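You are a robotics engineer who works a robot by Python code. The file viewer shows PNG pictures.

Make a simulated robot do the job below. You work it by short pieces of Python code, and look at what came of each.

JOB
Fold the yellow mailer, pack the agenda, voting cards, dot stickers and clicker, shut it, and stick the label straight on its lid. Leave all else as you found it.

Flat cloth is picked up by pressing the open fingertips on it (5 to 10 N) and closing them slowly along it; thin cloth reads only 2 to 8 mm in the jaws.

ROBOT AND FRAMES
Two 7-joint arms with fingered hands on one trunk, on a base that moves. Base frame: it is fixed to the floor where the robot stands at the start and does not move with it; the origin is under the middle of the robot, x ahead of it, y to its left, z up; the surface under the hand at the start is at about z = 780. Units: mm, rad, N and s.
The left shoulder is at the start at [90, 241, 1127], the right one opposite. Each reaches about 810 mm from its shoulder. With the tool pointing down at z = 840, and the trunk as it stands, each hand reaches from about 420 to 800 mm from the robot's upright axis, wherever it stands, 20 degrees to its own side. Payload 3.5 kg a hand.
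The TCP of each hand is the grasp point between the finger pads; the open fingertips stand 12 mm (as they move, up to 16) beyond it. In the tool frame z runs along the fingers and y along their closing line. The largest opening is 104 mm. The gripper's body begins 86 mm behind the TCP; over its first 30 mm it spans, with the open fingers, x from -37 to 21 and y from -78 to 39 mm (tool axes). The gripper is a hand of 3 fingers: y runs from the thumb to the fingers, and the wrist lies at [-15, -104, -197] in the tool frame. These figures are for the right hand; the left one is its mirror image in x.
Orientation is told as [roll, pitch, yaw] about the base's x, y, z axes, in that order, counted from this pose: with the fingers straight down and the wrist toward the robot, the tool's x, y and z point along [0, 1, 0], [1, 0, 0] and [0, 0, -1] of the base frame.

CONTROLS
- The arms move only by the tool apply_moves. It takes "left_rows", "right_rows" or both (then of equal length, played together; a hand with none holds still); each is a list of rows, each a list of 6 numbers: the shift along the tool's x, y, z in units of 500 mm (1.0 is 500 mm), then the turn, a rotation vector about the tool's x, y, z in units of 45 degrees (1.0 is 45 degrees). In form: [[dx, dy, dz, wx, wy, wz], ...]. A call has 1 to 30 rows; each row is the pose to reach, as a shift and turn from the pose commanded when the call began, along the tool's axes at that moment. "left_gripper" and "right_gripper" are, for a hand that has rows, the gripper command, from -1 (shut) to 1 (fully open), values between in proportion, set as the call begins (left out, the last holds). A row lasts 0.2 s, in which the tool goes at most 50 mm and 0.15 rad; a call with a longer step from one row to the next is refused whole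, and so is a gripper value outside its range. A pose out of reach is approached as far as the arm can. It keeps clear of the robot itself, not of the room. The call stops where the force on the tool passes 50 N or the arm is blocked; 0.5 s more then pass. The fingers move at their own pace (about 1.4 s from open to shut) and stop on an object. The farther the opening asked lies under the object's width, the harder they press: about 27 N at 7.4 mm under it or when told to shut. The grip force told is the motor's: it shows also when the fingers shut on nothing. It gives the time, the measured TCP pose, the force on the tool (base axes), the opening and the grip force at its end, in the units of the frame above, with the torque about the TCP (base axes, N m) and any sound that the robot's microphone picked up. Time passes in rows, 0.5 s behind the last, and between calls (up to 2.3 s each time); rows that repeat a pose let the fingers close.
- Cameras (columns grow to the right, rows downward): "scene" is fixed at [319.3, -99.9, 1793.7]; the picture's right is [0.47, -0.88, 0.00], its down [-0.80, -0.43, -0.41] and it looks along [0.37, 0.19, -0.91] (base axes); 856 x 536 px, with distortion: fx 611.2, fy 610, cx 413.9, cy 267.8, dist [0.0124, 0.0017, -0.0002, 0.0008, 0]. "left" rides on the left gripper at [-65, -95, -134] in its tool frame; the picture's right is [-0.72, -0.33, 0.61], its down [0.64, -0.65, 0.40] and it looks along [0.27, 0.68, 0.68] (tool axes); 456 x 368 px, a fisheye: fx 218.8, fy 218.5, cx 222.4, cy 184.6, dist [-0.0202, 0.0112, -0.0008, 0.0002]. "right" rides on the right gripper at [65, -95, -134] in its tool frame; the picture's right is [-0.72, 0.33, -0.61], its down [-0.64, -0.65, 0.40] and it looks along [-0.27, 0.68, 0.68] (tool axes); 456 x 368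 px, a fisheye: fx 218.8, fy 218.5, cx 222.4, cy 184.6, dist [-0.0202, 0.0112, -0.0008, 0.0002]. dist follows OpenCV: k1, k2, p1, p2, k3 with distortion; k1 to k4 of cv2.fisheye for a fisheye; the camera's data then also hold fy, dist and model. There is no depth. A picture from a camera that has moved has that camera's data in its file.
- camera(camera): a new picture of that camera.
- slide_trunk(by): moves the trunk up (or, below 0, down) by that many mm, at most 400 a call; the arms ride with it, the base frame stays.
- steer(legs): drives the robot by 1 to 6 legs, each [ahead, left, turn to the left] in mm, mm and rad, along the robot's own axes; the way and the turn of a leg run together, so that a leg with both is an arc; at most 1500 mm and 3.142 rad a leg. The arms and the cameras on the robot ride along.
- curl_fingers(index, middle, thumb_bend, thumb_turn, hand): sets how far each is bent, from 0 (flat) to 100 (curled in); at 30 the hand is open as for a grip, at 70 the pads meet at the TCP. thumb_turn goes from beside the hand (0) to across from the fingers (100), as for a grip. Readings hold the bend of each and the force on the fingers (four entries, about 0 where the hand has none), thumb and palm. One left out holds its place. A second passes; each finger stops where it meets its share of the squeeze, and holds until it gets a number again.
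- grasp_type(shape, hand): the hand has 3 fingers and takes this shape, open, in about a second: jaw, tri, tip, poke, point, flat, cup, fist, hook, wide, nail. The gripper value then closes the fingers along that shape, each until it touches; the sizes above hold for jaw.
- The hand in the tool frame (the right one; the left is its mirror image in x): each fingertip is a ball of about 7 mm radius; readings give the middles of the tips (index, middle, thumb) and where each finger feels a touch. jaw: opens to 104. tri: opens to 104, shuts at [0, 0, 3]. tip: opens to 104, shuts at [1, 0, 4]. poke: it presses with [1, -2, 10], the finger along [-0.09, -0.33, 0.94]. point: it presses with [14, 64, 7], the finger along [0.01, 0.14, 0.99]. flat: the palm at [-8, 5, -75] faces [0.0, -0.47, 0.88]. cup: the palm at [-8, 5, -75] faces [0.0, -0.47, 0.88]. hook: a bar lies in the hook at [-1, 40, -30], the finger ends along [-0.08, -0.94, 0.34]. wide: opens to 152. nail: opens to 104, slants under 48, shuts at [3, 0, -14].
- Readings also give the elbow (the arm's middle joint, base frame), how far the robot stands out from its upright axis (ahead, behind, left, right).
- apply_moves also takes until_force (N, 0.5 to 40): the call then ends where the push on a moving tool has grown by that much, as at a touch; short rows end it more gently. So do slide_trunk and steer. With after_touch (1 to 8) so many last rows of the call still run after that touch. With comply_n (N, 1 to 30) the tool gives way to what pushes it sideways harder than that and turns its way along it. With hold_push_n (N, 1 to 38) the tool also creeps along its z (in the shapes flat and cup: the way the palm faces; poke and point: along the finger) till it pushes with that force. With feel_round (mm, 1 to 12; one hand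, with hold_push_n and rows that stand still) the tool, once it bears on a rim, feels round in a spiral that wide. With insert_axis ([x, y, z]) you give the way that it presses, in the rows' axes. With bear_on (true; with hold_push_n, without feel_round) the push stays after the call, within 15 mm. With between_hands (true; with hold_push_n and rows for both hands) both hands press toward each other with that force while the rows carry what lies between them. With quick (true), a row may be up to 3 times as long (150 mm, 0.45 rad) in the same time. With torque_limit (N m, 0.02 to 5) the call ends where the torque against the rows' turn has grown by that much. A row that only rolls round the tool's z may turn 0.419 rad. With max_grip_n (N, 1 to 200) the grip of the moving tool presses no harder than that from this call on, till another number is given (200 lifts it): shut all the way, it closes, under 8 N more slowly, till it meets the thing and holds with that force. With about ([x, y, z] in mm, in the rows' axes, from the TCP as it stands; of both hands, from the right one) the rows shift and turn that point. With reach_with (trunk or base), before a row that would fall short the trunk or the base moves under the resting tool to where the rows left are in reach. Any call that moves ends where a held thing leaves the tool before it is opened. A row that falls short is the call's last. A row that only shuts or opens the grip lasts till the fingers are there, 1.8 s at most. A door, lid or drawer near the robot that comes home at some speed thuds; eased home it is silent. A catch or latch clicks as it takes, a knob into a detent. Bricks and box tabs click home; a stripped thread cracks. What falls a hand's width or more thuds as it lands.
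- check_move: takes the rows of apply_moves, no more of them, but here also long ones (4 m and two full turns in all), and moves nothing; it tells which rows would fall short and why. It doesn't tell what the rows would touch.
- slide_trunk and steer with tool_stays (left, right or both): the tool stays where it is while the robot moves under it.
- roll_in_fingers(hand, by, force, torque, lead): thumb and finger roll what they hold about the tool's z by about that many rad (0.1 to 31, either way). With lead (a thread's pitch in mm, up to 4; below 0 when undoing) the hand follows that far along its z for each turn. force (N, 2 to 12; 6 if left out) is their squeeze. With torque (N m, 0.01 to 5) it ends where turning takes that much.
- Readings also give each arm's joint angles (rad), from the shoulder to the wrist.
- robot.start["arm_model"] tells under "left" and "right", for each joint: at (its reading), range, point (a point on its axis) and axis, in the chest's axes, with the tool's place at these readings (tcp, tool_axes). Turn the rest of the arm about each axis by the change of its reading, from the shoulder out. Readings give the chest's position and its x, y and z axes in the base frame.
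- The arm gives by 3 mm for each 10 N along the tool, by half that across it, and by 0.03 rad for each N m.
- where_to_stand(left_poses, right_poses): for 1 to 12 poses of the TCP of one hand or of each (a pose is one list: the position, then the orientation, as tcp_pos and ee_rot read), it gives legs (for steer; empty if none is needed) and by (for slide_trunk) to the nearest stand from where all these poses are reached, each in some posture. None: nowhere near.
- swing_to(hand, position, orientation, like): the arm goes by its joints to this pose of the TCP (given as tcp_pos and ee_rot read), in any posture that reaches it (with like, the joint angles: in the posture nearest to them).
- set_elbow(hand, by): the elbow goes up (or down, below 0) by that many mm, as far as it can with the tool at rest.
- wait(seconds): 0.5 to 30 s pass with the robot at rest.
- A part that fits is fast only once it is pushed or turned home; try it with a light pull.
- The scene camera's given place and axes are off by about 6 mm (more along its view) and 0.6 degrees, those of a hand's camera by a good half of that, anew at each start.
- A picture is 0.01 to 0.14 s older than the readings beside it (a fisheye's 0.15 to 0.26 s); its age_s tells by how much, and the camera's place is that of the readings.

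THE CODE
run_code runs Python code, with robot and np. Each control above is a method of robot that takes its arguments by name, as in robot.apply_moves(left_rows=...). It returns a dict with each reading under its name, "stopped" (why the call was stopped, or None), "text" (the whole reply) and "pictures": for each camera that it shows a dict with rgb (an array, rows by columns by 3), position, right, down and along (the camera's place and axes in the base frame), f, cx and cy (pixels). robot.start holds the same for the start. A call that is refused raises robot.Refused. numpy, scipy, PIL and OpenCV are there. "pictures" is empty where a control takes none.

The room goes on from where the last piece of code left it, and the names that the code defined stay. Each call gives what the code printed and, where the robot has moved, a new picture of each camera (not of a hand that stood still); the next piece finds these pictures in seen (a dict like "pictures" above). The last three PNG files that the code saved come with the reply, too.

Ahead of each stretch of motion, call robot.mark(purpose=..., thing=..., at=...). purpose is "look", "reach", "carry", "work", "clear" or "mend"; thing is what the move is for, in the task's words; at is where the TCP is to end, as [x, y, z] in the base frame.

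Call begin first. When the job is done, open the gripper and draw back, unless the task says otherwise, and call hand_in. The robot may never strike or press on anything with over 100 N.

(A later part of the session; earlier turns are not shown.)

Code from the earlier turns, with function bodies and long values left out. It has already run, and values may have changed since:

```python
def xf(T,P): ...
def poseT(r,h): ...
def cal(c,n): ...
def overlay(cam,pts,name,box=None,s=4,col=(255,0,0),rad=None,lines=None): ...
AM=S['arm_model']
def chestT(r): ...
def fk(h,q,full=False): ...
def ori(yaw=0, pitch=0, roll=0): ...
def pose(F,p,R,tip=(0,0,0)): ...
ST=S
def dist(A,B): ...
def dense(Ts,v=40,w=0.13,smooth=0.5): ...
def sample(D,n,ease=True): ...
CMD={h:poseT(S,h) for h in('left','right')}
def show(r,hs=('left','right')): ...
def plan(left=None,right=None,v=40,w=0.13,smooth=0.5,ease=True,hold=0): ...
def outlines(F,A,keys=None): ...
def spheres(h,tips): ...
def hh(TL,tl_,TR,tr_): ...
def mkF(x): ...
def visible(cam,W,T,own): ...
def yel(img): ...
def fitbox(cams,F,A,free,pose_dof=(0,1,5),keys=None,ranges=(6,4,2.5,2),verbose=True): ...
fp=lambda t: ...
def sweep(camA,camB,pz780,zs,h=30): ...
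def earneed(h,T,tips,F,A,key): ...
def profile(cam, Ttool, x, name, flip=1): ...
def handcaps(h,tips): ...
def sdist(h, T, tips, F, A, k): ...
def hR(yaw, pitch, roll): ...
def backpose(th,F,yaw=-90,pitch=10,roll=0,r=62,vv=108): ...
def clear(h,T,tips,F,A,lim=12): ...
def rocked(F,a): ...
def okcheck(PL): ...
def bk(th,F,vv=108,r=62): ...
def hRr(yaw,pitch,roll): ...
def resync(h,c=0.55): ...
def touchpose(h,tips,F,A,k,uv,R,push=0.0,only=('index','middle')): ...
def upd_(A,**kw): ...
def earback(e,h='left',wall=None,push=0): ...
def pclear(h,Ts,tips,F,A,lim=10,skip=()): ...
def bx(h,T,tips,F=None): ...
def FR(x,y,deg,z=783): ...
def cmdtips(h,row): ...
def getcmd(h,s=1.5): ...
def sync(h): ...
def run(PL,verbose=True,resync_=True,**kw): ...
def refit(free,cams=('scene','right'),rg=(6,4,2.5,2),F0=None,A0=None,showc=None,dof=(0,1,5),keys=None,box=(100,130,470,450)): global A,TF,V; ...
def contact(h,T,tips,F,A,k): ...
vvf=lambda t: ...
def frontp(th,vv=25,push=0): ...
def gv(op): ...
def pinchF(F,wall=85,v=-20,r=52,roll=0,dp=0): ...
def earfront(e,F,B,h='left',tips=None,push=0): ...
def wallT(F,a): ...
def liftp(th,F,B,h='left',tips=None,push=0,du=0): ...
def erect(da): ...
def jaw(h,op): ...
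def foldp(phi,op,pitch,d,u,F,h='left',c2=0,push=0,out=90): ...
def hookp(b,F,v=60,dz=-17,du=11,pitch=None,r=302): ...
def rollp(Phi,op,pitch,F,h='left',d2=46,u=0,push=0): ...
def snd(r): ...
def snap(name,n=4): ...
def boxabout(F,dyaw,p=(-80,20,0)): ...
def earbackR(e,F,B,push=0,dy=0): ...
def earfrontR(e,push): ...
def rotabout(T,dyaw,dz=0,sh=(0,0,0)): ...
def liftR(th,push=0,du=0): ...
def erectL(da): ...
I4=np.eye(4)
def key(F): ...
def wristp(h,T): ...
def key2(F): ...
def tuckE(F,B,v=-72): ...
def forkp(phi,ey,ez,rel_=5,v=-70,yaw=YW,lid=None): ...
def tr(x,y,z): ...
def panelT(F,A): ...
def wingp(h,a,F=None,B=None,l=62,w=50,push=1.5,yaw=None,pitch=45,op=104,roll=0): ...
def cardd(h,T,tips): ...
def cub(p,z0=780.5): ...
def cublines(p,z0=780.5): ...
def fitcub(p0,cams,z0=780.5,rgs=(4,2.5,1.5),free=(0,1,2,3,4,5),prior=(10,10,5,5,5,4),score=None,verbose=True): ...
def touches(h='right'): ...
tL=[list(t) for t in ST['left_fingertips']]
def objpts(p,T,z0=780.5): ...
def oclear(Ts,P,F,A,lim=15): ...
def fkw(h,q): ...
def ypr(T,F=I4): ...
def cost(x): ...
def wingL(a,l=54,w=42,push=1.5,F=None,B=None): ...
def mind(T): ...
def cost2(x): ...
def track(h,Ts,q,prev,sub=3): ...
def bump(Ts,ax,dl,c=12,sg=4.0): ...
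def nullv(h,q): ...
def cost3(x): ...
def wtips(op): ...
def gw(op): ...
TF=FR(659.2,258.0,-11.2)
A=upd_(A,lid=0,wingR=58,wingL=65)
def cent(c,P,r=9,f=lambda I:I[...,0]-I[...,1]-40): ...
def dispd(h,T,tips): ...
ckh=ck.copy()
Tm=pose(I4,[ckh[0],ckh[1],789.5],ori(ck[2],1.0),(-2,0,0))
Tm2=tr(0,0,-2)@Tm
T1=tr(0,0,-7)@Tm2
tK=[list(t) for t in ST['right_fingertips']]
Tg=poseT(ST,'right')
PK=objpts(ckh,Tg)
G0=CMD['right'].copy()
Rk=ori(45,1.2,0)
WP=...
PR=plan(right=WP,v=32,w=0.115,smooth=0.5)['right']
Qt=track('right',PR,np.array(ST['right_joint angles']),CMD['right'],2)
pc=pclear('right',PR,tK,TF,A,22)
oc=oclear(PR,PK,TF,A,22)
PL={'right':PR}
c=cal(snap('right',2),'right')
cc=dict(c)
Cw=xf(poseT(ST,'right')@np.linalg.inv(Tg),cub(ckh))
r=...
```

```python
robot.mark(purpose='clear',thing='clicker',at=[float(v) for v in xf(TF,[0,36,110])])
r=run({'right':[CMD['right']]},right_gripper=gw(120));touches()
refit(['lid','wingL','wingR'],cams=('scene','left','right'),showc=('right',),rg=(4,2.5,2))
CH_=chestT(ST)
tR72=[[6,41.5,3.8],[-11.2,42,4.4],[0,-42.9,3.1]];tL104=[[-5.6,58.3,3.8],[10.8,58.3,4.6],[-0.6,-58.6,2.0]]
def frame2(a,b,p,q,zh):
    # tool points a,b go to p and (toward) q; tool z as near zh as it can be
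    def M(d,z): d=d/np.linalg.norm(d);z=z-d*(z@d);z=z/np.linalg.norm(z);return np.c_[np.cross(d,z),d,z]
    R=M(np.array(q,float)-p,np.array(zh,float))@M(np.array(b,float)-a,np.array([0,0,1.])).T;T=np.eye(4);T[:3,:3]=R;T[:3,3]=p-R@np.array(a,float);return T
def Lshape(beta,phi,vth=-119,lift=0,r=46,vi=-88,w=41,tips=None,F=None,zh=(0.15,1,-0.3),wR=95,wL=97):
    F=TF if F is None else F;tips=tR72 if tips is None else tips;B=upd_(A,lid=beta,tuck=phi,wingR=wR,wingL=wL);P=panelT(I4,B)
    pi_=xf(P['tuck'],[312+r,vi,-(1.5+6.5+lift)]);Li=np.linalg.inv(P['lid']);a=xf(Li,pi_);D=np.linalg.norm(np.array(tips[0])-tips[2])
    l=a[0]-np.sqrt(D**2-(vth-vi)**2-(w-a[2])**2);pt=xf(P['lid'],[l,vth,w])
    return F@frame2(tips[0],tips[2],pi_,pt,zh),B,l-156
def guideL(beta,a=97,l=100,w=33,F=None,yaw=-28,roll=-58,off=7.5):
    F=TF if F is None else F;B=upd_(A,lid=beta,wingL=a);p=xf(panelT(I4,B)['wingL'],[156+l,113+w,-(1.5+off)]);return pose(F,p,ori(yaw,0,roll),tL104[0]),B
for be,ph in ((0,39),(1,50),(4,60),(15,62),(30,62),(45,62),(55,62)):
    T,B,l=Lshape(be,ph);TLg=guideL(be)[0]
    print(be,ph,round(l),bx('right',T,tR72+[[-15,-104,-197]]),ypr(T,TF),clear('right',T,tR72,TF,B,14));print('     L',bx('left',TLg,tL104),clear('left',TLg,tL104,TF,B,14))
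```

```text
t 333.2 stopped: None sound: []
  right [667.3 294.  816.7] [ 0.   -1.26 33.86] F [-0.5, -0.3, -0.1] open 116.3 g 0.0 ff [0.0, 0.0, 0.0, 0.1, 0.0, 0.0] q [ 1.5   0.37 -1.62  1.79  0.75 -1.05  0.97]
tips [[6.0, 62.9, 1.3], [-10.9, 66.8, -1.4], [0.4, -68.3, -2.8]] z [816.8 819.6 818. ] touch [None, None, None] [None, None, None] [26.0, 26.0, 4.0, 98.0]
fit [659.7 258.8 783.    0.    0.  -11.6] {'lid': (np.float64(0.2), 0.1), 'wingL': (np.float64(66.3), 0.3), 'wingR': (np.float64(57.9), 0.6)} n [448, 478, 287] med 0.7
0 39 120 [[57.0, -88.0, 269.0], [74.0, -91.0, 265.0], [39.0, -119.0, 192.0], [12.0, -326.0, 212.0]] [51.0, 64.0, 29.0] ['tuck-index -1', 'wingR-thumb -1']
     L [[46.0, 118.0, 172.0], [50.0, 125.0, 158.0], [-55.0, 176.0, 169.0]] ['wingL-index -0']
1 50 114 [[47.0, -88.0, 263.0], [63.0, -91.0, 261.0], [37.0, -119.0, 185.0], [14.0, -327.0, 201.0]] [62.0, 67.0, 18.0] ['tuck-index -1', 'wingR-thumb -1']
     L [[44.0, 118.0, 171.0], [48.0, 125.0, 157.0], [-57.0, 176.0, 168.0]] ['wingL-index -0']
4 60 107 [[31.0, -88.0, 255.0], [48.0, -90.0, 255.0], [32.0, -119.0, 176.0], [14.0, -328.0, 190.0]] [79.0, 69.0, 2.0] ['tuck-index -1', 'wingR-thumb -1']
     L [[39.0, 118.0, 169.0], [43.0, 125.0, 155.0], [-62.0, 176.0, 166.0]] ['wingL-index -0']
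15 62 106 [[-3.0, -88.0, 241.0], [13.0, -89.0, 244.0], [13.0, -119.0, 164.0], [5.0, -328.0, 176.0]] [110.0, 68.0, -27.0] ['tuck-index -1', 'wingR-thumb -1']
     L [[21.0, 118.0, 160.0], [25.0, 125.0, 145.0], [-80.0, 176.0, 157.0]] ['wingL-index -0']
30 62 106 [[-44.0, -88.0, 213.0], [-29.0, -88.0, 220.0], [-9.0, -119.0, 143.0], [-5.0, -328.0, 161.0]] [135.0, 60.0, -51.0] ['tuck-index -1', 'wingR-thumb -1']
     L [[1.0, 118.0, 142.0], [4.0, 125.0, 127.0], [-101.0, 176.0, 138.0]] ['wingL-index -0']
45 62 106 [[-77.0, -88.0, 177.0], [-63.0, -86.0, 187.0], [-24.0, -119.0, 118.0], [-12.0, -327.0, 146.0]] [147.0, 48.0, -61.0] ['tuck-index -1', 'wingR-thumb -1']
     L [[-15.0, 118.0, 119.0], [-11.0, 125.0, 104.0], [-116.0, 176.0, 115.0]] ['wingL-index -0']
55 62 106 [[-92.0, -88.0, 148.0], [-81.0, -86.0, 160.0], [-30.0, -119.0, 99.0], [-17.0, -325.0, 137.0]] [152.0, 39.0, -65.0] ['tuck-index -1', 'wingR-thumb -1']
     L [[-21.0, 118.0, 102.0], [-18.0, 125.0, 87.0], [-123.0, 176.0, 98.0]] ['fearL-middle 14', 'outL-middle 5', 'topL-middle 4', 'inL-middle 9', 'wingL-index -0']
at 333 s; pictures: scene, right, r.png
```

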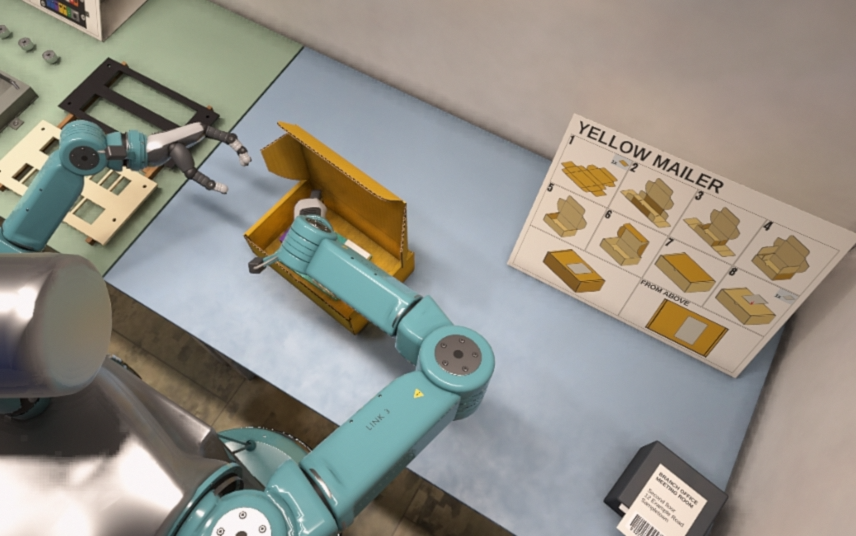

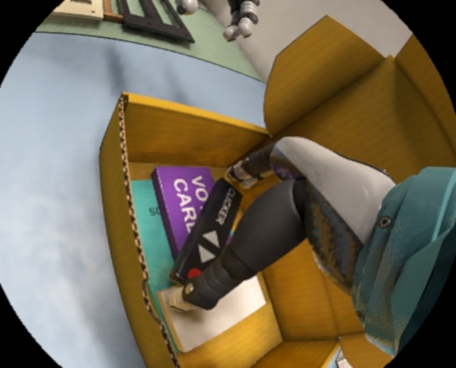

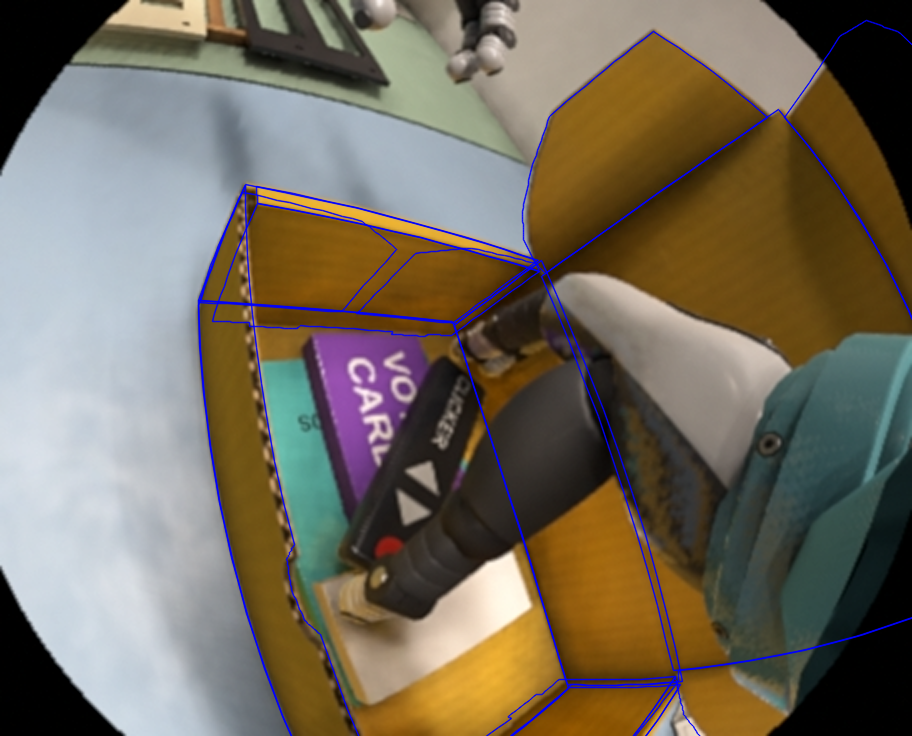

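```python
V={nm:cal(snap(nm,2),nm) for nm in ('scene','left','right')}
overlay(V['scene'],[],'s.png',(0,0,856,536),2,col=(0,0,255),lines=outlines(TF,A))
overlay(V['left'],[],'l.png',None,2,col=(0,0,255),lines=outlines(TF,A))
overlay(V['right'],[],'r.png',None,2,col=(0,0,255),lines=outlines(TF,A))
show(ST)
for h in('left','right'): print(h,xf(np.linalg.inv(TF)@CMD[h],[0,0,0]).round(),ypr(CMD[h],TF))
```

```text
t 333.2 stopped: None sound: []
  left [677.7 447.3 913.6] [-58.33   0.06   1.15] F [0.1, -0.6, -0.1] open 49.9 g 0.0 ff [0.0, 0.0, 0.1, 0.0, 0.1, 0.0] q [ 0.36  0.6  -0.02  2.05  1.18 -1.06  0.76]
  right [667.3 294.  816.7] [ 0.   -1.26 33.86] F [-0.5, -0.3, -0.1] open 116.3 g 0.0 ff [0.0, 0.0, 0.0, 0.1, 0.0, 0.0] q [ 1.5   0.37 -1.62  1.79  0.75 -1.05  0.97]
left [-21. 188. 130.] [13.0, -0.0, -58.0]
right [-0. 36. 34.] [45.0, 1.0, -0.0]
at 333 s; pictures: s.png, l.png, r.png
```

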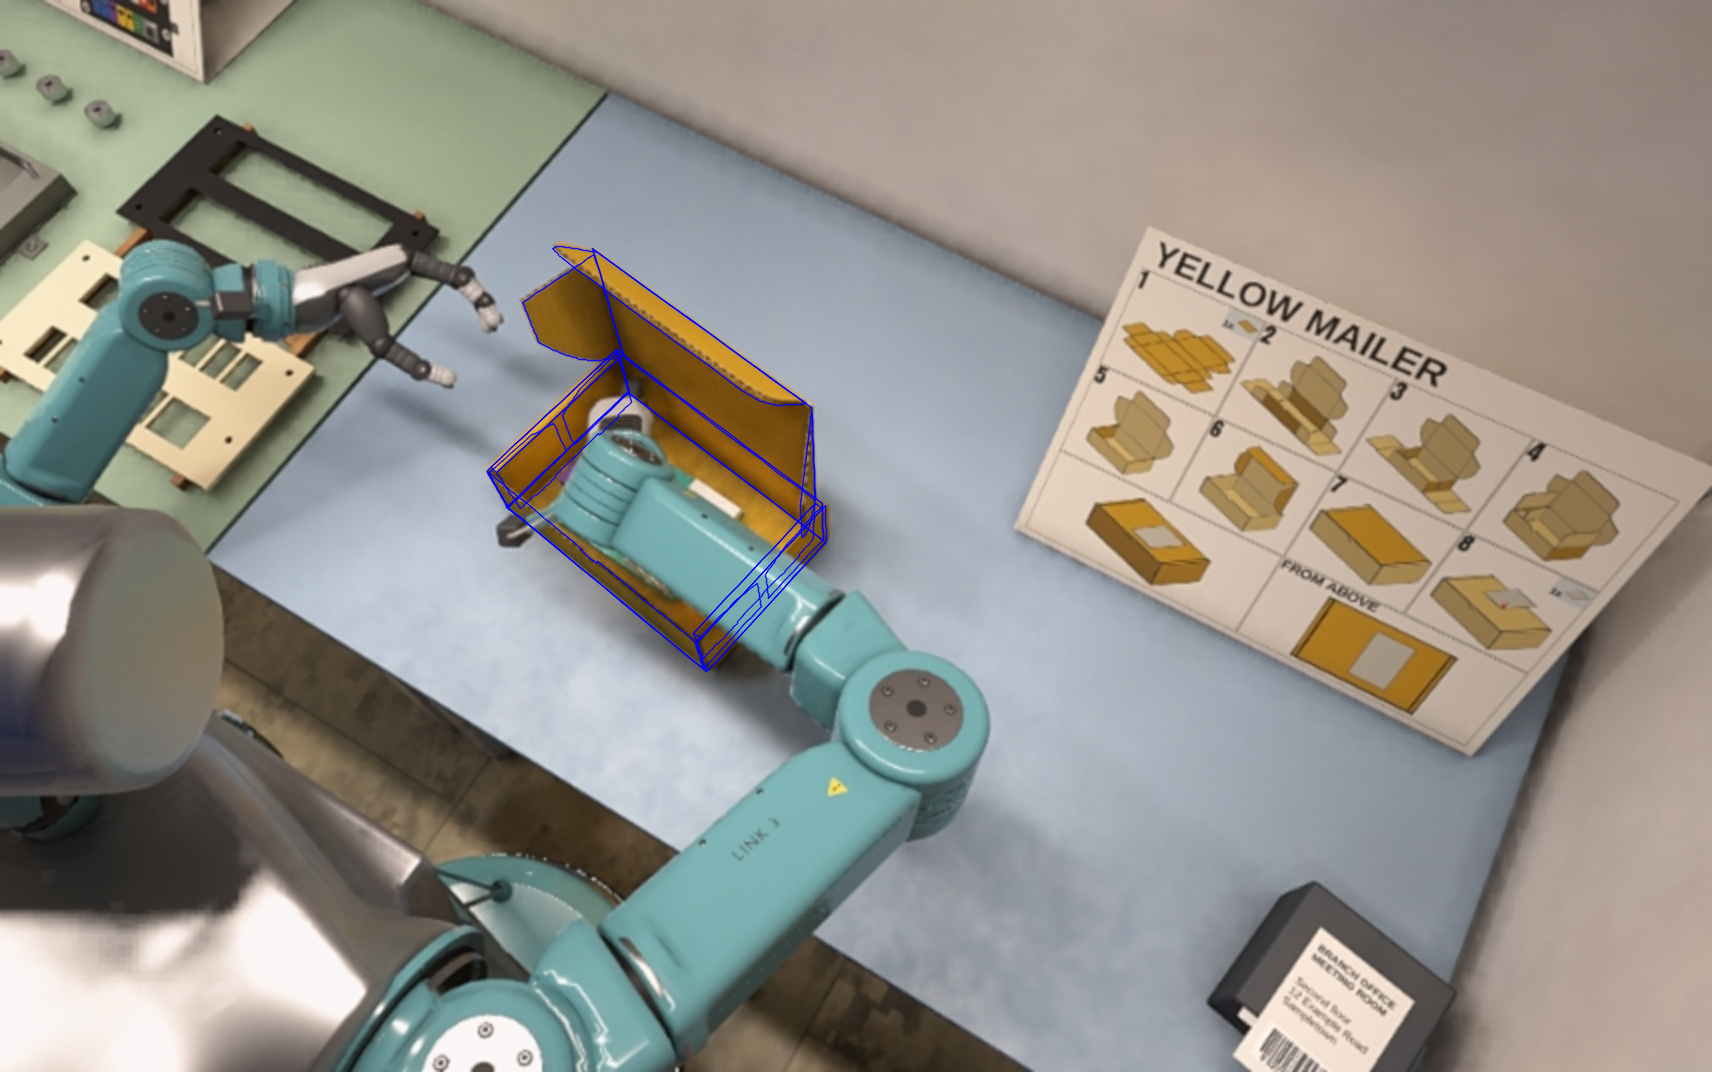

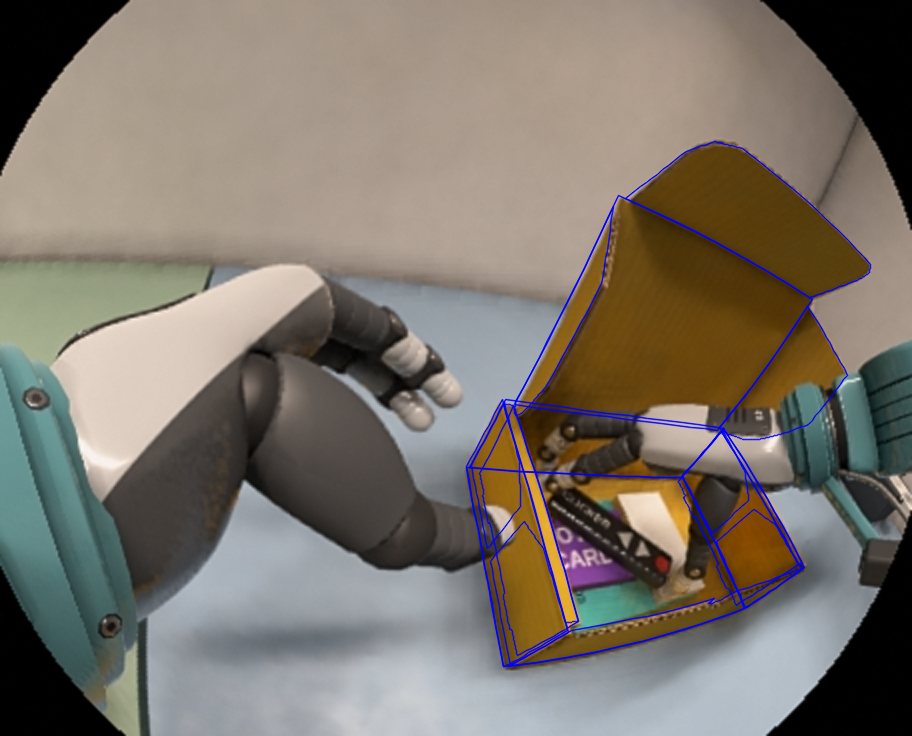

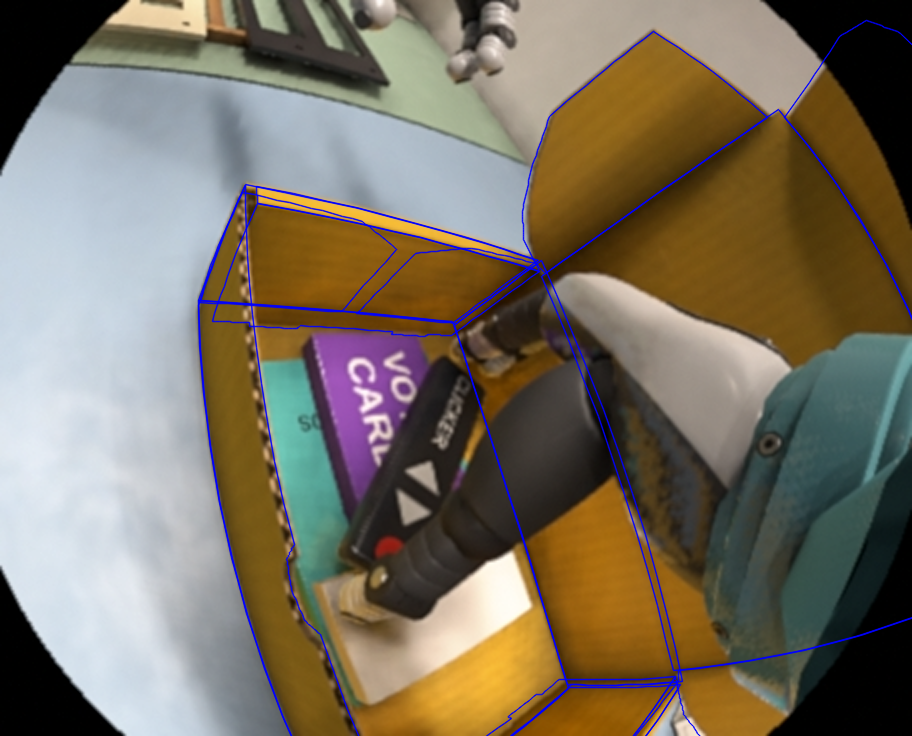

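```python
CH_=chestT(ST)
seq=[(0,39),(1,50),(4,60),(15,62),(30,62),(45,62),(55,62)]
LS=[Lshape(b,p) for b,p in seq]
for (b,p),(T,B,l) in zip(seq,LS):
    print(b,p,'l',round(l),xf(np.linalg.inv(TF)@T,[0,0,0]).round(),ypr(T,TF),'wrist',wristp('right',T).round(),np.linalg.norm(wristp('right',T)-xf(CH_,np.array(AM['right']['point'][1]))).round(),clear('right',T,tR72,TF,B,10))
q=np.array(ST['right_joint angles'])
T0=CMD['right']
P=[pose(TF,[-5,34,112],ori(45,0,0)),pose(TF,[-65,0,135],ori(45,0,10)),pose(TF,[-85,-90,190],ori(60,10,25))]
print(track('right',P+[t[0] for t in LS],q,T0,6).round(2))
```

```text
0 39 l 120 [  51. -107.  232.] [51.0, 64.0, 29.0] wrist [606. -63. 995.] 410.0 ['tuck-index -1', 'wingR-thumb -1']
1 50 l 114 [  44. -107.  226.] [62.0, 67.0, 18.0] wrist [608. -64. 984.] 415.0 ['tuck-index -1', 'wingR-thumb -1']
4 60 l 107 [  34. -107.  217.] [79.0, 69.0, 2.0] wrist [608. -65. 973.] 419.0 ['tuck-index -1', 'wingR-thumb -1']
15 62 l 106 [   7. -107.  205.] [110.0, 68.0, -27.0] wrist [599. -64. 959.] 416.0 ['tuck-index -1', 'wingR-thumb -1']
30 62 l 106 [ -24. -107.  181.] [135.0, 60.0, -51.0] wrist [589. -62. 944.] 413.0 ['tuck-index -1', 'wingR-thumb -1']
45 62 l 106 [ -49. -106.  151.] [147.0, 48.0, -61.0] wrist [582. -59. 929.] 413.0 ['tuck-index -1', 'wingR-thumb -1']
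55 62 l 106 [ -60. -106.  127.] [152.0, 39.0, -65.0] wrist [578. -56. 920.] 413.0 ['tuck-index -1', 'wingR-thumb -1']
[[ 1.64  0.38 -1.53  1.86  0.94 -1.19  0.95  0.  ]
 [ 1.61  0.57 -1.45  2.15  1.02 -1.17  1.07  0.  ]
 [ 1.52  1.06 -1.28  2.22  1.72 -0.8   0.29  0.03]
 [ 0.71  0.82 -0.52  1.78  2.6  -0.6  -1.27  0.  ]
 [ 0.67  0.78 -0.47  1.76  2.6  -0.68 -1.39  0.01]
 [ 0.63  0.74 -0.43  1.74  2.59 -0.78 -1.51  0.02]
 [ 0.57  0.72 -0.39  1.75  2.58 -0.91 -1.69  0.04]
 [ 0.51  0.7  -0.36  1.76  2.53 -1.06 -1.9   0.05]
 [ 0.47  0.69 -0.37  1.76  2.45 -1.18 -2.1   0.05]
 [ 0.45  0.69 -0.37  1.76  2.38 -1.24 -2.24  0.03]]
at 333 s; pictures: none, as the robot has not moved
```

```python
GL=[guideL(b,l=100 if b<40 else 106) for b,p in seq]
for (b,p),(T,B) in zip(seq,GL):
    B=upd_(B,tuck=p,wingR=95)
    print(b,p,xf(np.linalg.inv(TF)@T,[0,0,0]).round(),ypr(T,TF),'wrist',wristp('left',T).round(),clear('left',T,tL104,TF,B,12))
qL=np.array(ST['left_joint angles'])
G0=[guideL(0,a=a)[0] for a in (60,75,90)]
print([bx('left',T,tL104) for T in G0])
print(bx('left',CMD['left'],jaw('left',49)),bx('left',CMD['left'],tL104))
print(track('left',G0+[t[0] for t in GL],qL,CMD['left'],6).round(2))
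# right approach variants
for wR,vth,lift in((58,-150,15),(70,-138,10),(80,-130,5),(90,-122,2)):
    T,B,l=Lshape(0,39,vth=vth,lift=lift,wR=wR);print(wR,round(l),bx('right',T,tR72),ypr(T,TF),clear('right',T,tR72,TF,B,15))
```

```text
0 39 [ -2. 151. 169.] [-28.0, -0.0, -58.0] wrist [ 719.  608. 1044.] ['wingL-index -0']
1 50 [ -4. 151. 169.] [-28.0, -0.0, -58.0] wrist [ 717.  608. 1043.] ['wingL-index -0']
4 60 [ -9. 151. 167.] [-28.0, -0.0, -58.0] wrist [ 712.  609. 1041.] ['wingL-index -0']
15 62 [-27. 151. 157.] [-28.0, -0.0, -58.0] wrist [ 695.  613. 1032.] ['wingL-index -0']
30 62 [-48. 151. 139.] [-28.0, -0.0, -58.0] wrist [ 674.  617. 1014.] ['wingL-index -0']
45 62 [-67. 151. 120.] [-28.0, -0.0, -58.0] wrist [655. 621. 995.] ['wingL-index -0']
55 62 [-75. 151. 102.] [-28.0, -0.0, -58.0] wrist [648. 623. 977.] ['outL-middle 9', 'topL-middle 8', 'wingL-index -0']
[[[56.0, 137.0, 172.0], [60.0, 144.0, 158.0], [-45.0, 196.0, 169.0]], [[50.0, 130.0, 172.0], [54.0, 137.0, 158.0], [-51.0, 189.0, 169.0]], [[47.0, 122.0, 172.0], [51.0, 129.0, 158.0], [-54.0, 181.0, 169.0]]]
[[10.0, 188.0, 133.0], [10.0, 198.0, 119.0], [-52.0, 179.0, 129.0]] [[37.0, 195.0, 133.0], [36.0, 203.0, 118.0], [-78.0, 173.0, 130.0]]
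[[ 0.99  0.5  -0.3   1.31  1.71 -1.56  0.1   0.02]
 [ 0.97  0.5  -0.3   1.36  1.71 -1.55  0.13  0.  ]
 [ 0.95  0.5  -0.3   1.4   1.7  -1.53  0.15  0.  ]
 [ 0.95  0.5  -0.31  1.41  1.7  -1.53  0.16  0.  ]
 [ 0.94  0.5  -0.3   1.42  1.7  -1.52  0.16  0.  ]
 [ 0.92  0.51 -0.3   1.45  1.7  -1.52  0.17  0.  ]
 [ 0.85  0.54 -0.28  1.53  1.71 -1.5   0.18  0.02]
 [ 0.75  0.57 -0.25  1.61  1.72 -1.48  0.17  0.03]
 [ 0.65  0.59 -0.23  1.67  1.72 -1.46  0.15  0.03]
 [ 0.6   0.59 -0.22  1.67  1.72 -1.44  0.11  0.01]]
58 157 [[69.0, -88.0, 278.0], [85.0, -92.0, 272.0], [39.0, -150.0, 229.0]] [59.0, 34.0, 23.0] ['tuck-index 14']
70 140 [[65.0, -88.0, 275.0], [81.0, -92.0, 270.0], [39.0, -138.0, 212.0]] [57.0, 47.0, 24.0] ['tuck-index 9', 'wingR-thumb 2']
80 130 [[61.0, -88.0, 272.0], [78.0, -91.0, 268.0], [39.0, -130.0, 202.0]] [55.0, 55.0, 25.0] ['tuck-index 4', 'wingR-thumb -0']
90 123 [[59.0, -88.0, 270.0], [75.0, -91.0, 266.0], [39.0, -122.0, 195.0]] [52.0, 61.0, 28.0] ['tuck-index 1', 'wingR-thumb -1']
at 333 s; pictures: none, as the robot has not moved
```

```python
Tpre=Lshape(0,39,vth=-140,lift=14,wR=58)[0];Tpre=TF@tr(0,-18,0)@np.linalg.inv(TF)@Tpre
print('pre',bx('right',Tpre,tR72),ypr(Tpre,TF),clear('right',Tpre,tR72,TF,A,25))
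Pa=[pose(TF,[0,36,80],ori(45,0,0)),pose(TF,[-18,30,112],ori(45,0,0))]
Pb=[pose(TF,[-62,-10,138],ori(47,5,8)),pose(TF,[-72,-95,190],ori(52,20,18)),pose(TF,[-20,-150,235],ori(56,36,23)),Tpre]
print(pclear('right',[CMD['right']]+Pa,wtips(116),TF,A,15))
print(pclear('right',[Pa[-1]]+Pb,tR72,TF,A,25), pclear('right',[Pa[-1]]+Pb[:1],wtips(116),TF,A,25))
qq=track('right',Pa+Pb,np.array(ST['right_joint angles']),CMD['right'],6);print(qq.round(2))
for q_ in qq[:,:7]:
    T,pts,axs=fk('right',q_,True);print('elbow',xf(CH_,pts[3]).round(),'wrist',xf(CH_,pts[5]).round())
GLpre=guideL(0,a=60,off=14)[0]
print(pclear('left',[CMD['left'],GLpre],tL104,TF,A,25),bx('left',GLpre,tL104))
print([hh(CMD['left'],tL104,T,wtips(116)) for T in Pa+Pb[:2]])
```

```text
pre [[68.0, -106.0, 278.0], [84.0, -110.0, 272.0], [39.0, -158.0, 218.0]] [55.0, 44.0, 26.0] ['tuck-index 13', 'wingR-thumb 13']
{}
{'tuck-middle': (5.0, 0.86), 'tuck-index': (-1.0, 0.91), 'wingR-thumb': (13.0, 0.95)} {}
[[ 1.59  0.37 -1.57  1.82  0.88 -1.14  0.95  0.11]
 [ 1.64  0.39 -1.53  1.92  0.93 -1.21  0.99  0.06]
 [ 1.6   0.64 -1.46  2.22  0.93 -1.13  1.05  0.  ]
 [ 1.54  1.18 -1.37  2.4   1.24 -0.61  0.65  0.03]
 [ 1.33  1.34 -1.17  2.13  2.4  -0.46 -0.64  0.02]
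 [ 1.26  1.1  -1.04  1.78  2.59 -0.59 -0.9   0.  ]]
elbow [ 517.  -46. 1071.] wrist [ 588.  224. 1060.]
elbow [ 517.  -53. 1087.] wrist [ 569.  222. 1092.]
elbow [ 483. -119. 1083.] wrist [ 523.  157. 1104.]
elbow [ 361. -226. 1096.] wrist [ 497.   19. 1109.]
elbow [ 312. -244. 1093.] wrist [ 540.  -81. 1099.]
elbow [ 368. -216. 1059.] wrist [ 617.  -91. 1083.]
{'wingL-index': (10.0, 1.0)} [[59.0, 143.0, 172.0], [63.0, 150.0, 158.0], [-42.0, 201.0, 169.0]]
[('index', 'index1', 102), ('index', 'index', 104), ('thumb', 'index', 128), ('thumb', 'index', 221)]
at 333 s; pictures: none, as the robot has not moved
```

```python
print(xf(np.linalg.inv(TF)@Tpre,[0,0,0]).round())
Pb=[pose(TF,[-62,-15,140],ori(47,5,8)),pose(TF,[-72,-105,190],ori(52,22,18)),pose(TF,[-25,-162,238],ori(55,38,24)),pose(TF,[30,-160,254],ori(55,44,26)),Tpre]
PL=plan(right=Pb,v=42,w=0.13,smooth=0.7)
C0=CMD['right'];CMD['right']=Pa[-1];PL=plan(right=Pb,v=42,w=0.13,smooth=0.7);CMD['right']=C0
print(len(PL['right']),pclear('right',PL['right'],tR72,TF,A,25))
print(track('right',Pa+PL['right'],np.array(ST['right_joint angles']),CMD['right'],3).round(2))
print(okcheck({'right':Pa+PL['right']}),okcheck(plan(left=[GLpre])))
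```

```text
[  57. -135.  249.]
11 {'tuck-middle': (13.0, 0.86), 'tuck-index': (6.0, 0.95), 'wingR-thumb': (13.0, 1.0)}
[[ 1.59  0.37 -1.57  1.82  0.88 -1.14  0.95  0.  ]
 [ 1.64  0.39 -1.53  1.92  0.93 -1.21  0.99  0.  ]
 [ 1.63  0.46 -1.51  2.01  0.93 -1.19  1.01  0.06]
 [ 1.61  0.61 -1.47  2.18  0.93 -1.13  1.03  0.  ]
 [ 1.58  0.79 -1.43  2.3   0.95 -1.01  0.99  0.  ]
 [ 1.55  0.97 -1.39  2.37  1.01 -0.84  0.89  0.  ]
 [ 1.53  1.16 -1.38  2.4   1.16 -0.63  0.7   0.01]
 [ 1.53  1.29 -1.4   2.36  1.49 -0.44  0.33  0.05]
 [ 1.46  1.36 -1.32  2.26  2.04 -0.38 -0.26  0.04]
 [ 1.31  1.36 -1.17  2.14  2.47 -0.44 -0.71  0.01]
 [ 1.25  1.29 -1.08  1.99  2.63 -0.52 -0.89  0.  ]
 [ 1.27  1.17 -1.07  1.85  2.63 -0.57 -0.92  0.  ]
 [ 1.29  1.11 -1.08  1.78  2.62 -0.58 -0.92  0.09]]
right 13 every row is in reach
left 7 every row is in reach
True True
at 333 s; pictures: scene
```

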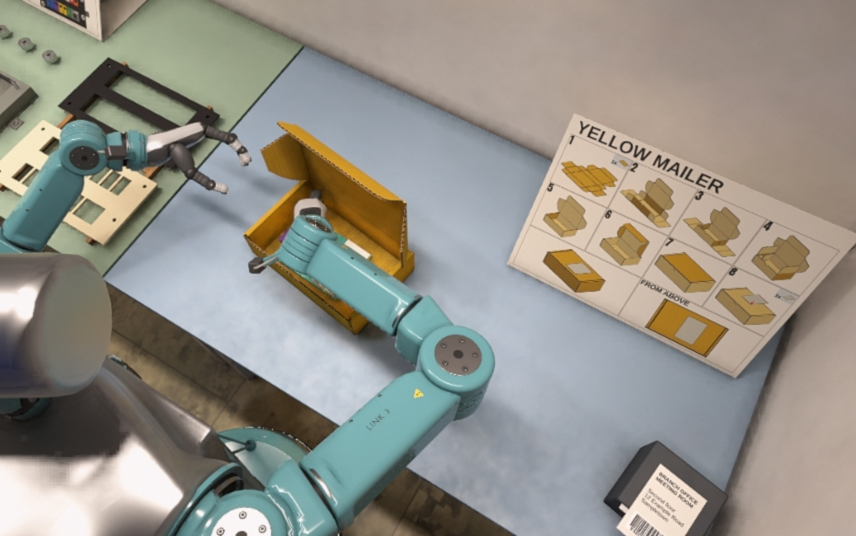

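```python
Pb=[pose(TF,[-62,-15,140],ori(48,2,6)),pose(TF,[-72,-108,188],ori(56,12,14)),pose(TF,[-22,-168,238],ori(60,28,22)),pose(TF,[48,-168,254],ori(57,42,26)),Tpre]
C0=CMD['right'];CMD['right']=Pa[-1];PL=plan(right=Pb,v=42,w=0.13,smooth=0.6);CMD['right']=C0
print(len(PL['right']),pclear('right',PL['right'],tR72,TF,A,25))
print(track('right',Pa+PL['right'],np.array(ST['right_joint angles']),CMD['right'],3).round(2))
print([tuple(np.round(dist(a,b),2)) for a,b in zip([Pa[-1]]+PL['right'][:-1],PL['right'])])
```

```text
11 {'tuck-middle': (24.0, 0.81), 'tuck-index': (12.0, 0.9), 'wingR-thumb': (13.0, 1.0)}
[[ 1.59  0.37 -1.57  1.82  0.88 -1.14  0.95  0.  ]
 [ 1.64  0.39 -1.53  1.92  0.93 -1.21  0.99  0.  ]
 [ 1.64  0.46 -1.51  2.01  0.94 -1.21  1.    0.05]
 [ 1.64  0.59 -1.47  2.16  0.99 -1.17  0.99  0.  ]
 [ 1.63  0.77 -1.43  2.27  1.07 -1.07  0.91  0.  ]
 [ 1.62  0.96 -1.38  2.33  1.21 -0.92  0.74  0.  ]
 [ 1.6   1.13 -1.34  2.33  1.44 -0.78  0.47  0.01]
 [ 1.56  1.25 -1.3   2.25  1.75 -0.67  0.12  0.01]
 [ 1.48  1.3  -1.22  2.14  2.1  -0.65 -0.27  0.  ]
 [ 1.39  1.29 -1.14  2.    2.36 -0.67 -0.56  0.  ]
 [ 1.31  1.23 -1.07  1.87  2.53 -0.68 -0.77  0.  ]
 [ 1.26  1.14 -1.03  1.79  2.58 -0.64 -0.88  0.  ]
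 [ 1.25  1.1  -1.03  1.78  2.58 -0.59 -0.89  0.03]]
[(np.float64(19.77), np.float64(0.04)), (np.float64(38.74), np.float64(0.07)), (np.float64(37.99), np.float64(0.09)), (np.float64(39.07), np.float64(0.1)), (np.float64(36.38), np.float64(0.11)), (np.float64(34.01), np.float64(0.12)), (np.float64(33.73), np.float64(0.12)), (np.float64(31.49), np.float64(0.12)), (np.float64(32.45), np.float64(0.12)), (np.float64(28.83), np.float64(0.09)), (np.float64(16.76), np.float64(0.03))]
at 333 s; pictures: none, as the robot has not moved
```

```python
robot.mark(purpose='clear',thing='clicker',at=[float(x) for x in Pa[-1][:3,3]])
r=run(plan(right=Pa,v=25,smooth=0.5))
if not r['stopped']:
    robot.mark(purpose='reach',thing='lid of the yellow mailer',at=[float(x) for x in Tpre[:3,3]])
    PL=plan(left=[GLpre],right=Pb,v=42,w=0.13,smooth=0.6)
    r=run(PL,right_gripper=gw(72),left_gripper=1.0)
    touches('right');touches('left')
    refit(['lid','tuck','wingL','wingR'],cams=('scene','left','right'),box=(180,80,500,370))
```

```text
t 334.7 stopped: None sound: []
  right [649.  291.5 894.5] [ 0.06 -0.11 33.52] F [-0.1, -0.3, 0.6] open 116.3 g 0.1 ff [0.0, 0.1, 0.0, 0.0, 0.0, 0.0] q [ 1.64  0.39 -1.53  1.92  0.92 -1.21  0.99]
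t 338.2 stopped: None sound: []
  left [704.2 429.9 954.1] [-58.33  -0.23 -39.53] F [0.3, 0.1, 0.4] open 102.9 g 0.0 ff [0.1, 0.0, 0.0, 0.0, 0.0, 0.0] q [ 1.    0.49 -0.28  1.28  1.7  -1.58  0.09]
  right [ 689.4  114.5 1032.8] [ 26.13 -44.    43.37] F [-0.2, 0.5, -0.2] open 71.9 g 0.0 ff [0.0, 0.0, 0.0, 0.0, 0.0, 0.0] q [ 1.21  1.09 -0.98  1.78  2.53 -0.61 -0.85]
tips [[5.7, 43.4, 3.3], [-11.1, 42.8, 3.4], [0.2, -44.8, 2.7]] z [1062.6 1056.8 1000. ] touch [None, None, None] [None, None, None] [42.0, 42.0, 42.0, 99.0]
tips [[-5.8, 54.6, 3.8], [11.1, 59.7, 4.1], [0.2, -59.5, 2.3]] z [957.3 942.7 952.5] touch [None, None, None] [None, None, None] [32.0, 30.0, 33.0, 97.0]
fit [661.2 259.4 783.    0.    0.  -11.3] {'lid': (np.float64(0.8), 0.1), 'tuck': (np.float64(37.7), 0.2), 'wingL': (np.float64(68.4), 0.6), 'wingR': (np.float64(57.9), 0.5)} n [492, 470, 459] med 0.89
at 338 s; pictures: scene, right, left, s.png, l.png, r.png
```

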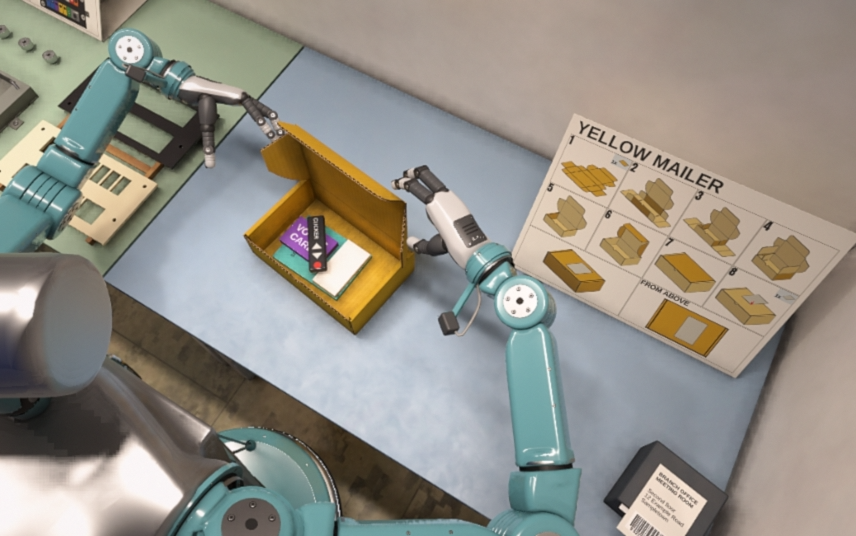

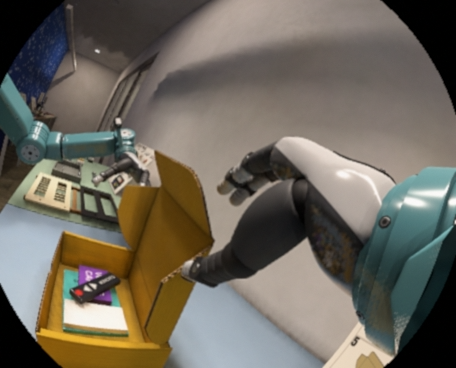

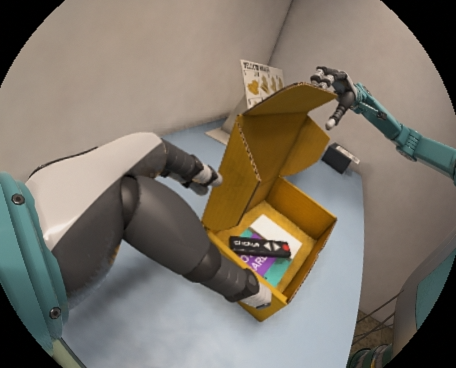

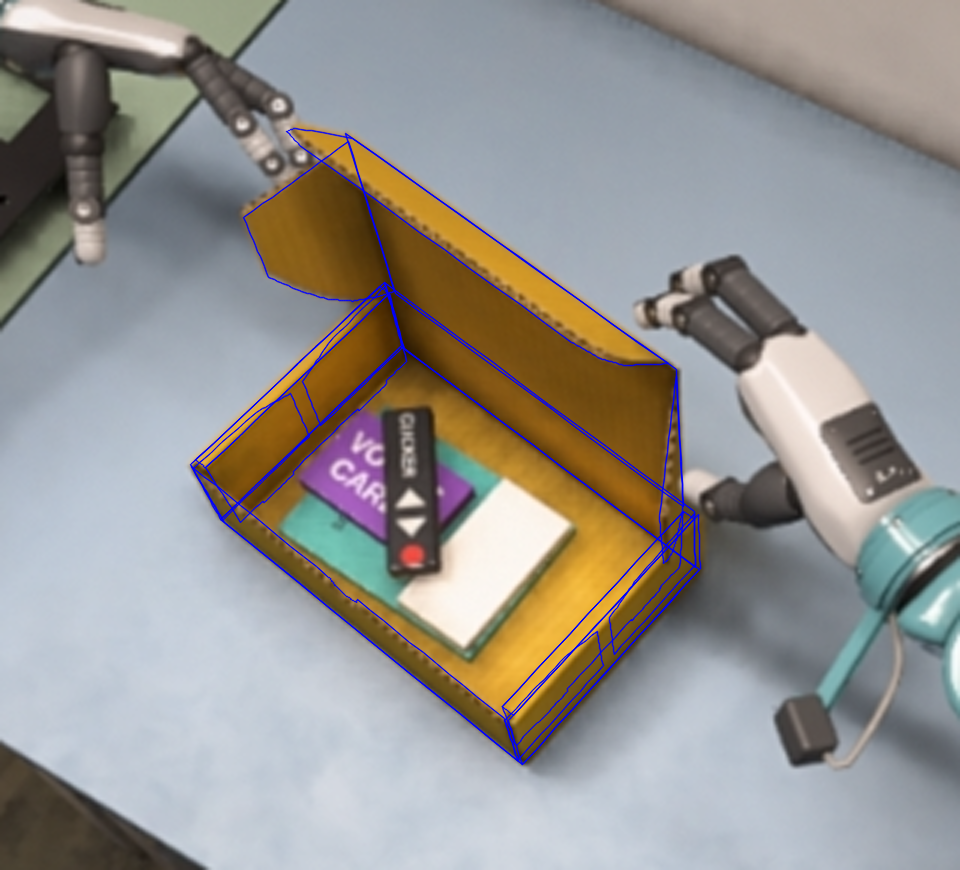

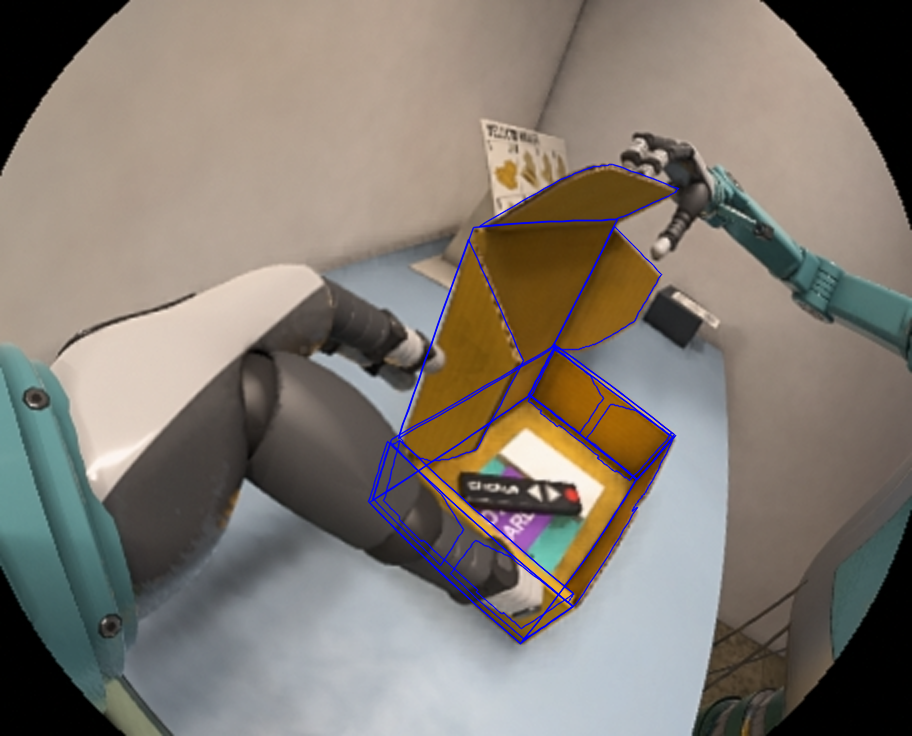

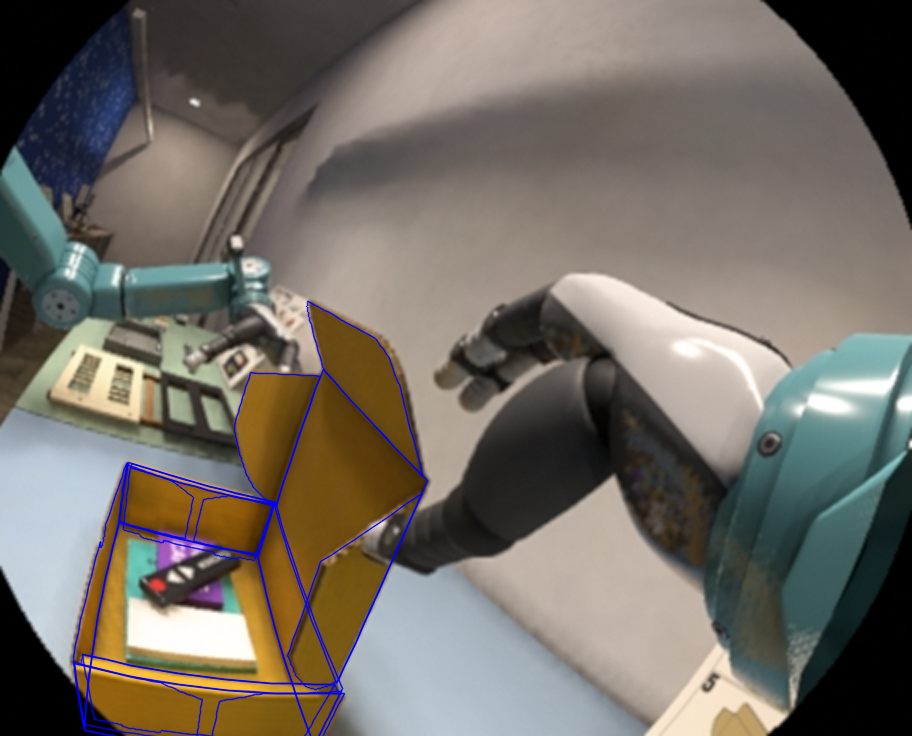

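```python
tR72=[list(x) for x in ST['right_fingertips']];tL104=[list(x) for x in ST['left_fingertips']]
print(TF[:3,3],{k:round(float(A[k]),1) for k in('lid','tuck','wingL','wingR')})
def shv(T,dv,du=0,dz=0): return TF@tr(du,dv,dz)@np.linalg.inv(TF)@T
Ra=[shv(Lshape(0.8,38,lift=8)[0],-35),shv(Lshape(0.8,38,lift=6)[0],-19),shv(Lshape(0.8,38,lift=3)[0],-7),Lshape(0.8,39)[0]]
La=[guideL(0.8,a=64)[0],guideL(0.8,a=77)[0],guideL(0.8,a=89)[0],guideL(0.8,a=97)[0]]
for T,TL_,wr,wl in zip(Ra,La,(58,70,84,95),(68,77,89,97)):
    B=upd_(A,wingR=wr,wingL=wl);print(bx('right',T,tR72),clear('right',T,tR72,TF,B,12),bx('left',TL_,tL104),clear('left',TL_,tL104,TF,B,12))
seq1=[(1.5,50),(4,60),(12,62),(20,62)]
Rb=[Lshape(b,p)[0] for b,p in seq1];Lb=[guideL(b)[0] for b,p in seq1]
print([round(Lshape(b,p)[2]) for b,p in seq1])
def keyed(Ks,ns):
    # Ks: dict hand-> list of keyposes (same count); ns rows per segment
    PL={}
    for h,Ts in Ks.items():
        prev=CMD[h];out=[]
        for T,n in zip(Ts,ns):
            out+=sample(dense([prev,T],5,0.1,0),n,False);prev=T
        PL[h]=out
    return PL
def steps(PL): return {h:np.round(np.max([dist(a,b) for a,b in zip([CMD[h]]+Ts[:-1],Ts)],0),2).tolist() for h,Ts in PL.items()}
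PL=keyed({'right':Ra+Rb,'left':La+Lb},[3,2,2,2,2,2,3,3]);print(steps(PL),okcheck(PL))
print(pclear('right',[CMD['right'],Ra[0]],tR72,TF,A,15))
```

```text
[661.24 259.38 783.  ] {'lid': 0.8, 'tuck': 37.7, 'wingL': 68.4, 'wingR': 57.9}
[[61.0, -123.0, 274.0], [77.0, -127.0, 269.0], [37.0, -154.0, 195.0]] ['wingR-thumb 3'] [[53.0, 136.0, 172.0], [61.0, 141.0, 157.0], [-46.0, 193.0, 167.0]] ['wingL-index 2']
[[60.0, -107.0, 273.0], [76.0, -111.0, 268.0], [37.0, -138.0, 193.0]] ['tuck-index 5', 'wingR-thumb -1'] [[48.0, 129.0, 172.0], [57.0, 134.0, 157.0], [-50.0, 187.0, 167.0]] ['wingL-index -0']
[[58.0, -95.0, 271.0], [73.0, -99.0, 266.0], [37.0, -126.0, 190.0]] ['tuck-index 2', 'wingR-thumb -1'] [[46.0, 123.0, 172.0], [54.0, 128.0, 157.0], [-53.0, 180.0, 167.0]] ['wingL-index -0']
[[55.0, -88.0, 268.0], [70.0, -92.0, 265.0], [37.0, -119.0, 187.0]] ['tuck-index -2', 'wingR-thumb -1'] [[45.0, 118.0, 172.0], [53.0, 123.0, 157.0], [-54.0, 175.0, 167.0]] ['wingL-index -0']
[110, 103, 102, 102]
right 19 every row is in reach
left 19 every row is in reach
{'right': [8.05, 0.11], 'left': [4.91, 0.0]} True
{'tuck-index': (12.0, 0.4), 'wingR-thumb': (3.0, 1.0)}
at 338 s; pictures: scene
```

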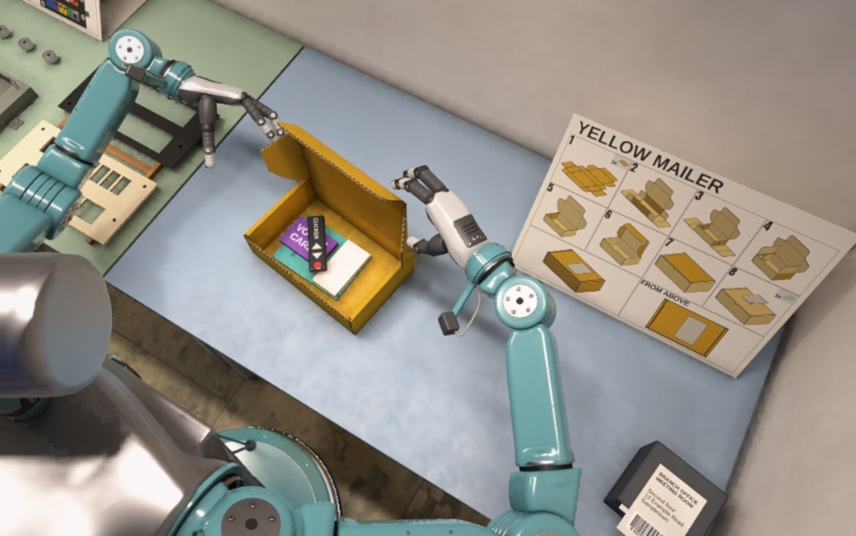

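```python
robot.mark(purpose='work',thing='wings and lid of the yellow mailer',at=[float(x) for x in Rb[1][:3,3]])
PL=keyed({'right':Ra+Rb[:2],'left':La+Lb[:2]},[3,2,2,2,2,2])
r=run(PL);touches('right');touches('left')
refit(['lid','tuck','wingL','wingR'],cams=('scene','left','right'),box=(180,80,500,370),A0=upd_(A,lid=5,tuck=57,wingL=95,wingR=93))
```

```text
t 341.3 stopped: None sound: []
  right [673.7 146.6 999.7] [  0.63 -70.13  69.73] F [-1.5, -2.0, 3.5] open 72.9 g 0.1 ff [2.2, 0.1, 0.1, 0.0, 2.2, 0.0] q [ 0.61  0.65 -0.33  1.71  2.47 -0.86 -1.44]
  left [683.9 406.5 948.7] [-57.98   0.17 -39.13] F [0.7, 1.4, -0.2] open 102.9 g 0.0 ff [1.6, 0.0, 0.1, 0.1, 0.1, 0.0] q [ 0.92  0.49 -0.28  1.43  1.68 -1.53  0.17]
tips [[6.6, 45.5, 3.8], [-11.1, 42.8, 3.4], [0.2, -44.8, 2.7]] z [1041.2 1038.8  956.7] touch [[8.9, 40.6, 5.4], None, [-0.4, -42.7, 8.6]] [1036.1, None, 956.6] [41.0, 42.0, 43.0, 99.0]
tips [[-6.5, 56.1, 4.4], [11.1, 59.7, 4.1], [0.2, -59.5, 2.3]] z [951.7 936.9 947.5] touch [[-9.5, 63.1, 6.4], None, None] [953.2, None, None] [31.0, 30.0, 30.0, 97.0]
fit [661.6 258.2 783.    0.    0.  -11.1] {'lid': (np.float64(7.3), 0.1), 'tuck': (np.float64(46.2), 0.3), 'wingL': (np.float64(93.3), 0.8), 'wingR': (np.float64(94.6), 0.5)} n [402, 371, 368] med 0.78
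at 341 s; pictures: scene, right, left, s.png, l.png, r.png
```

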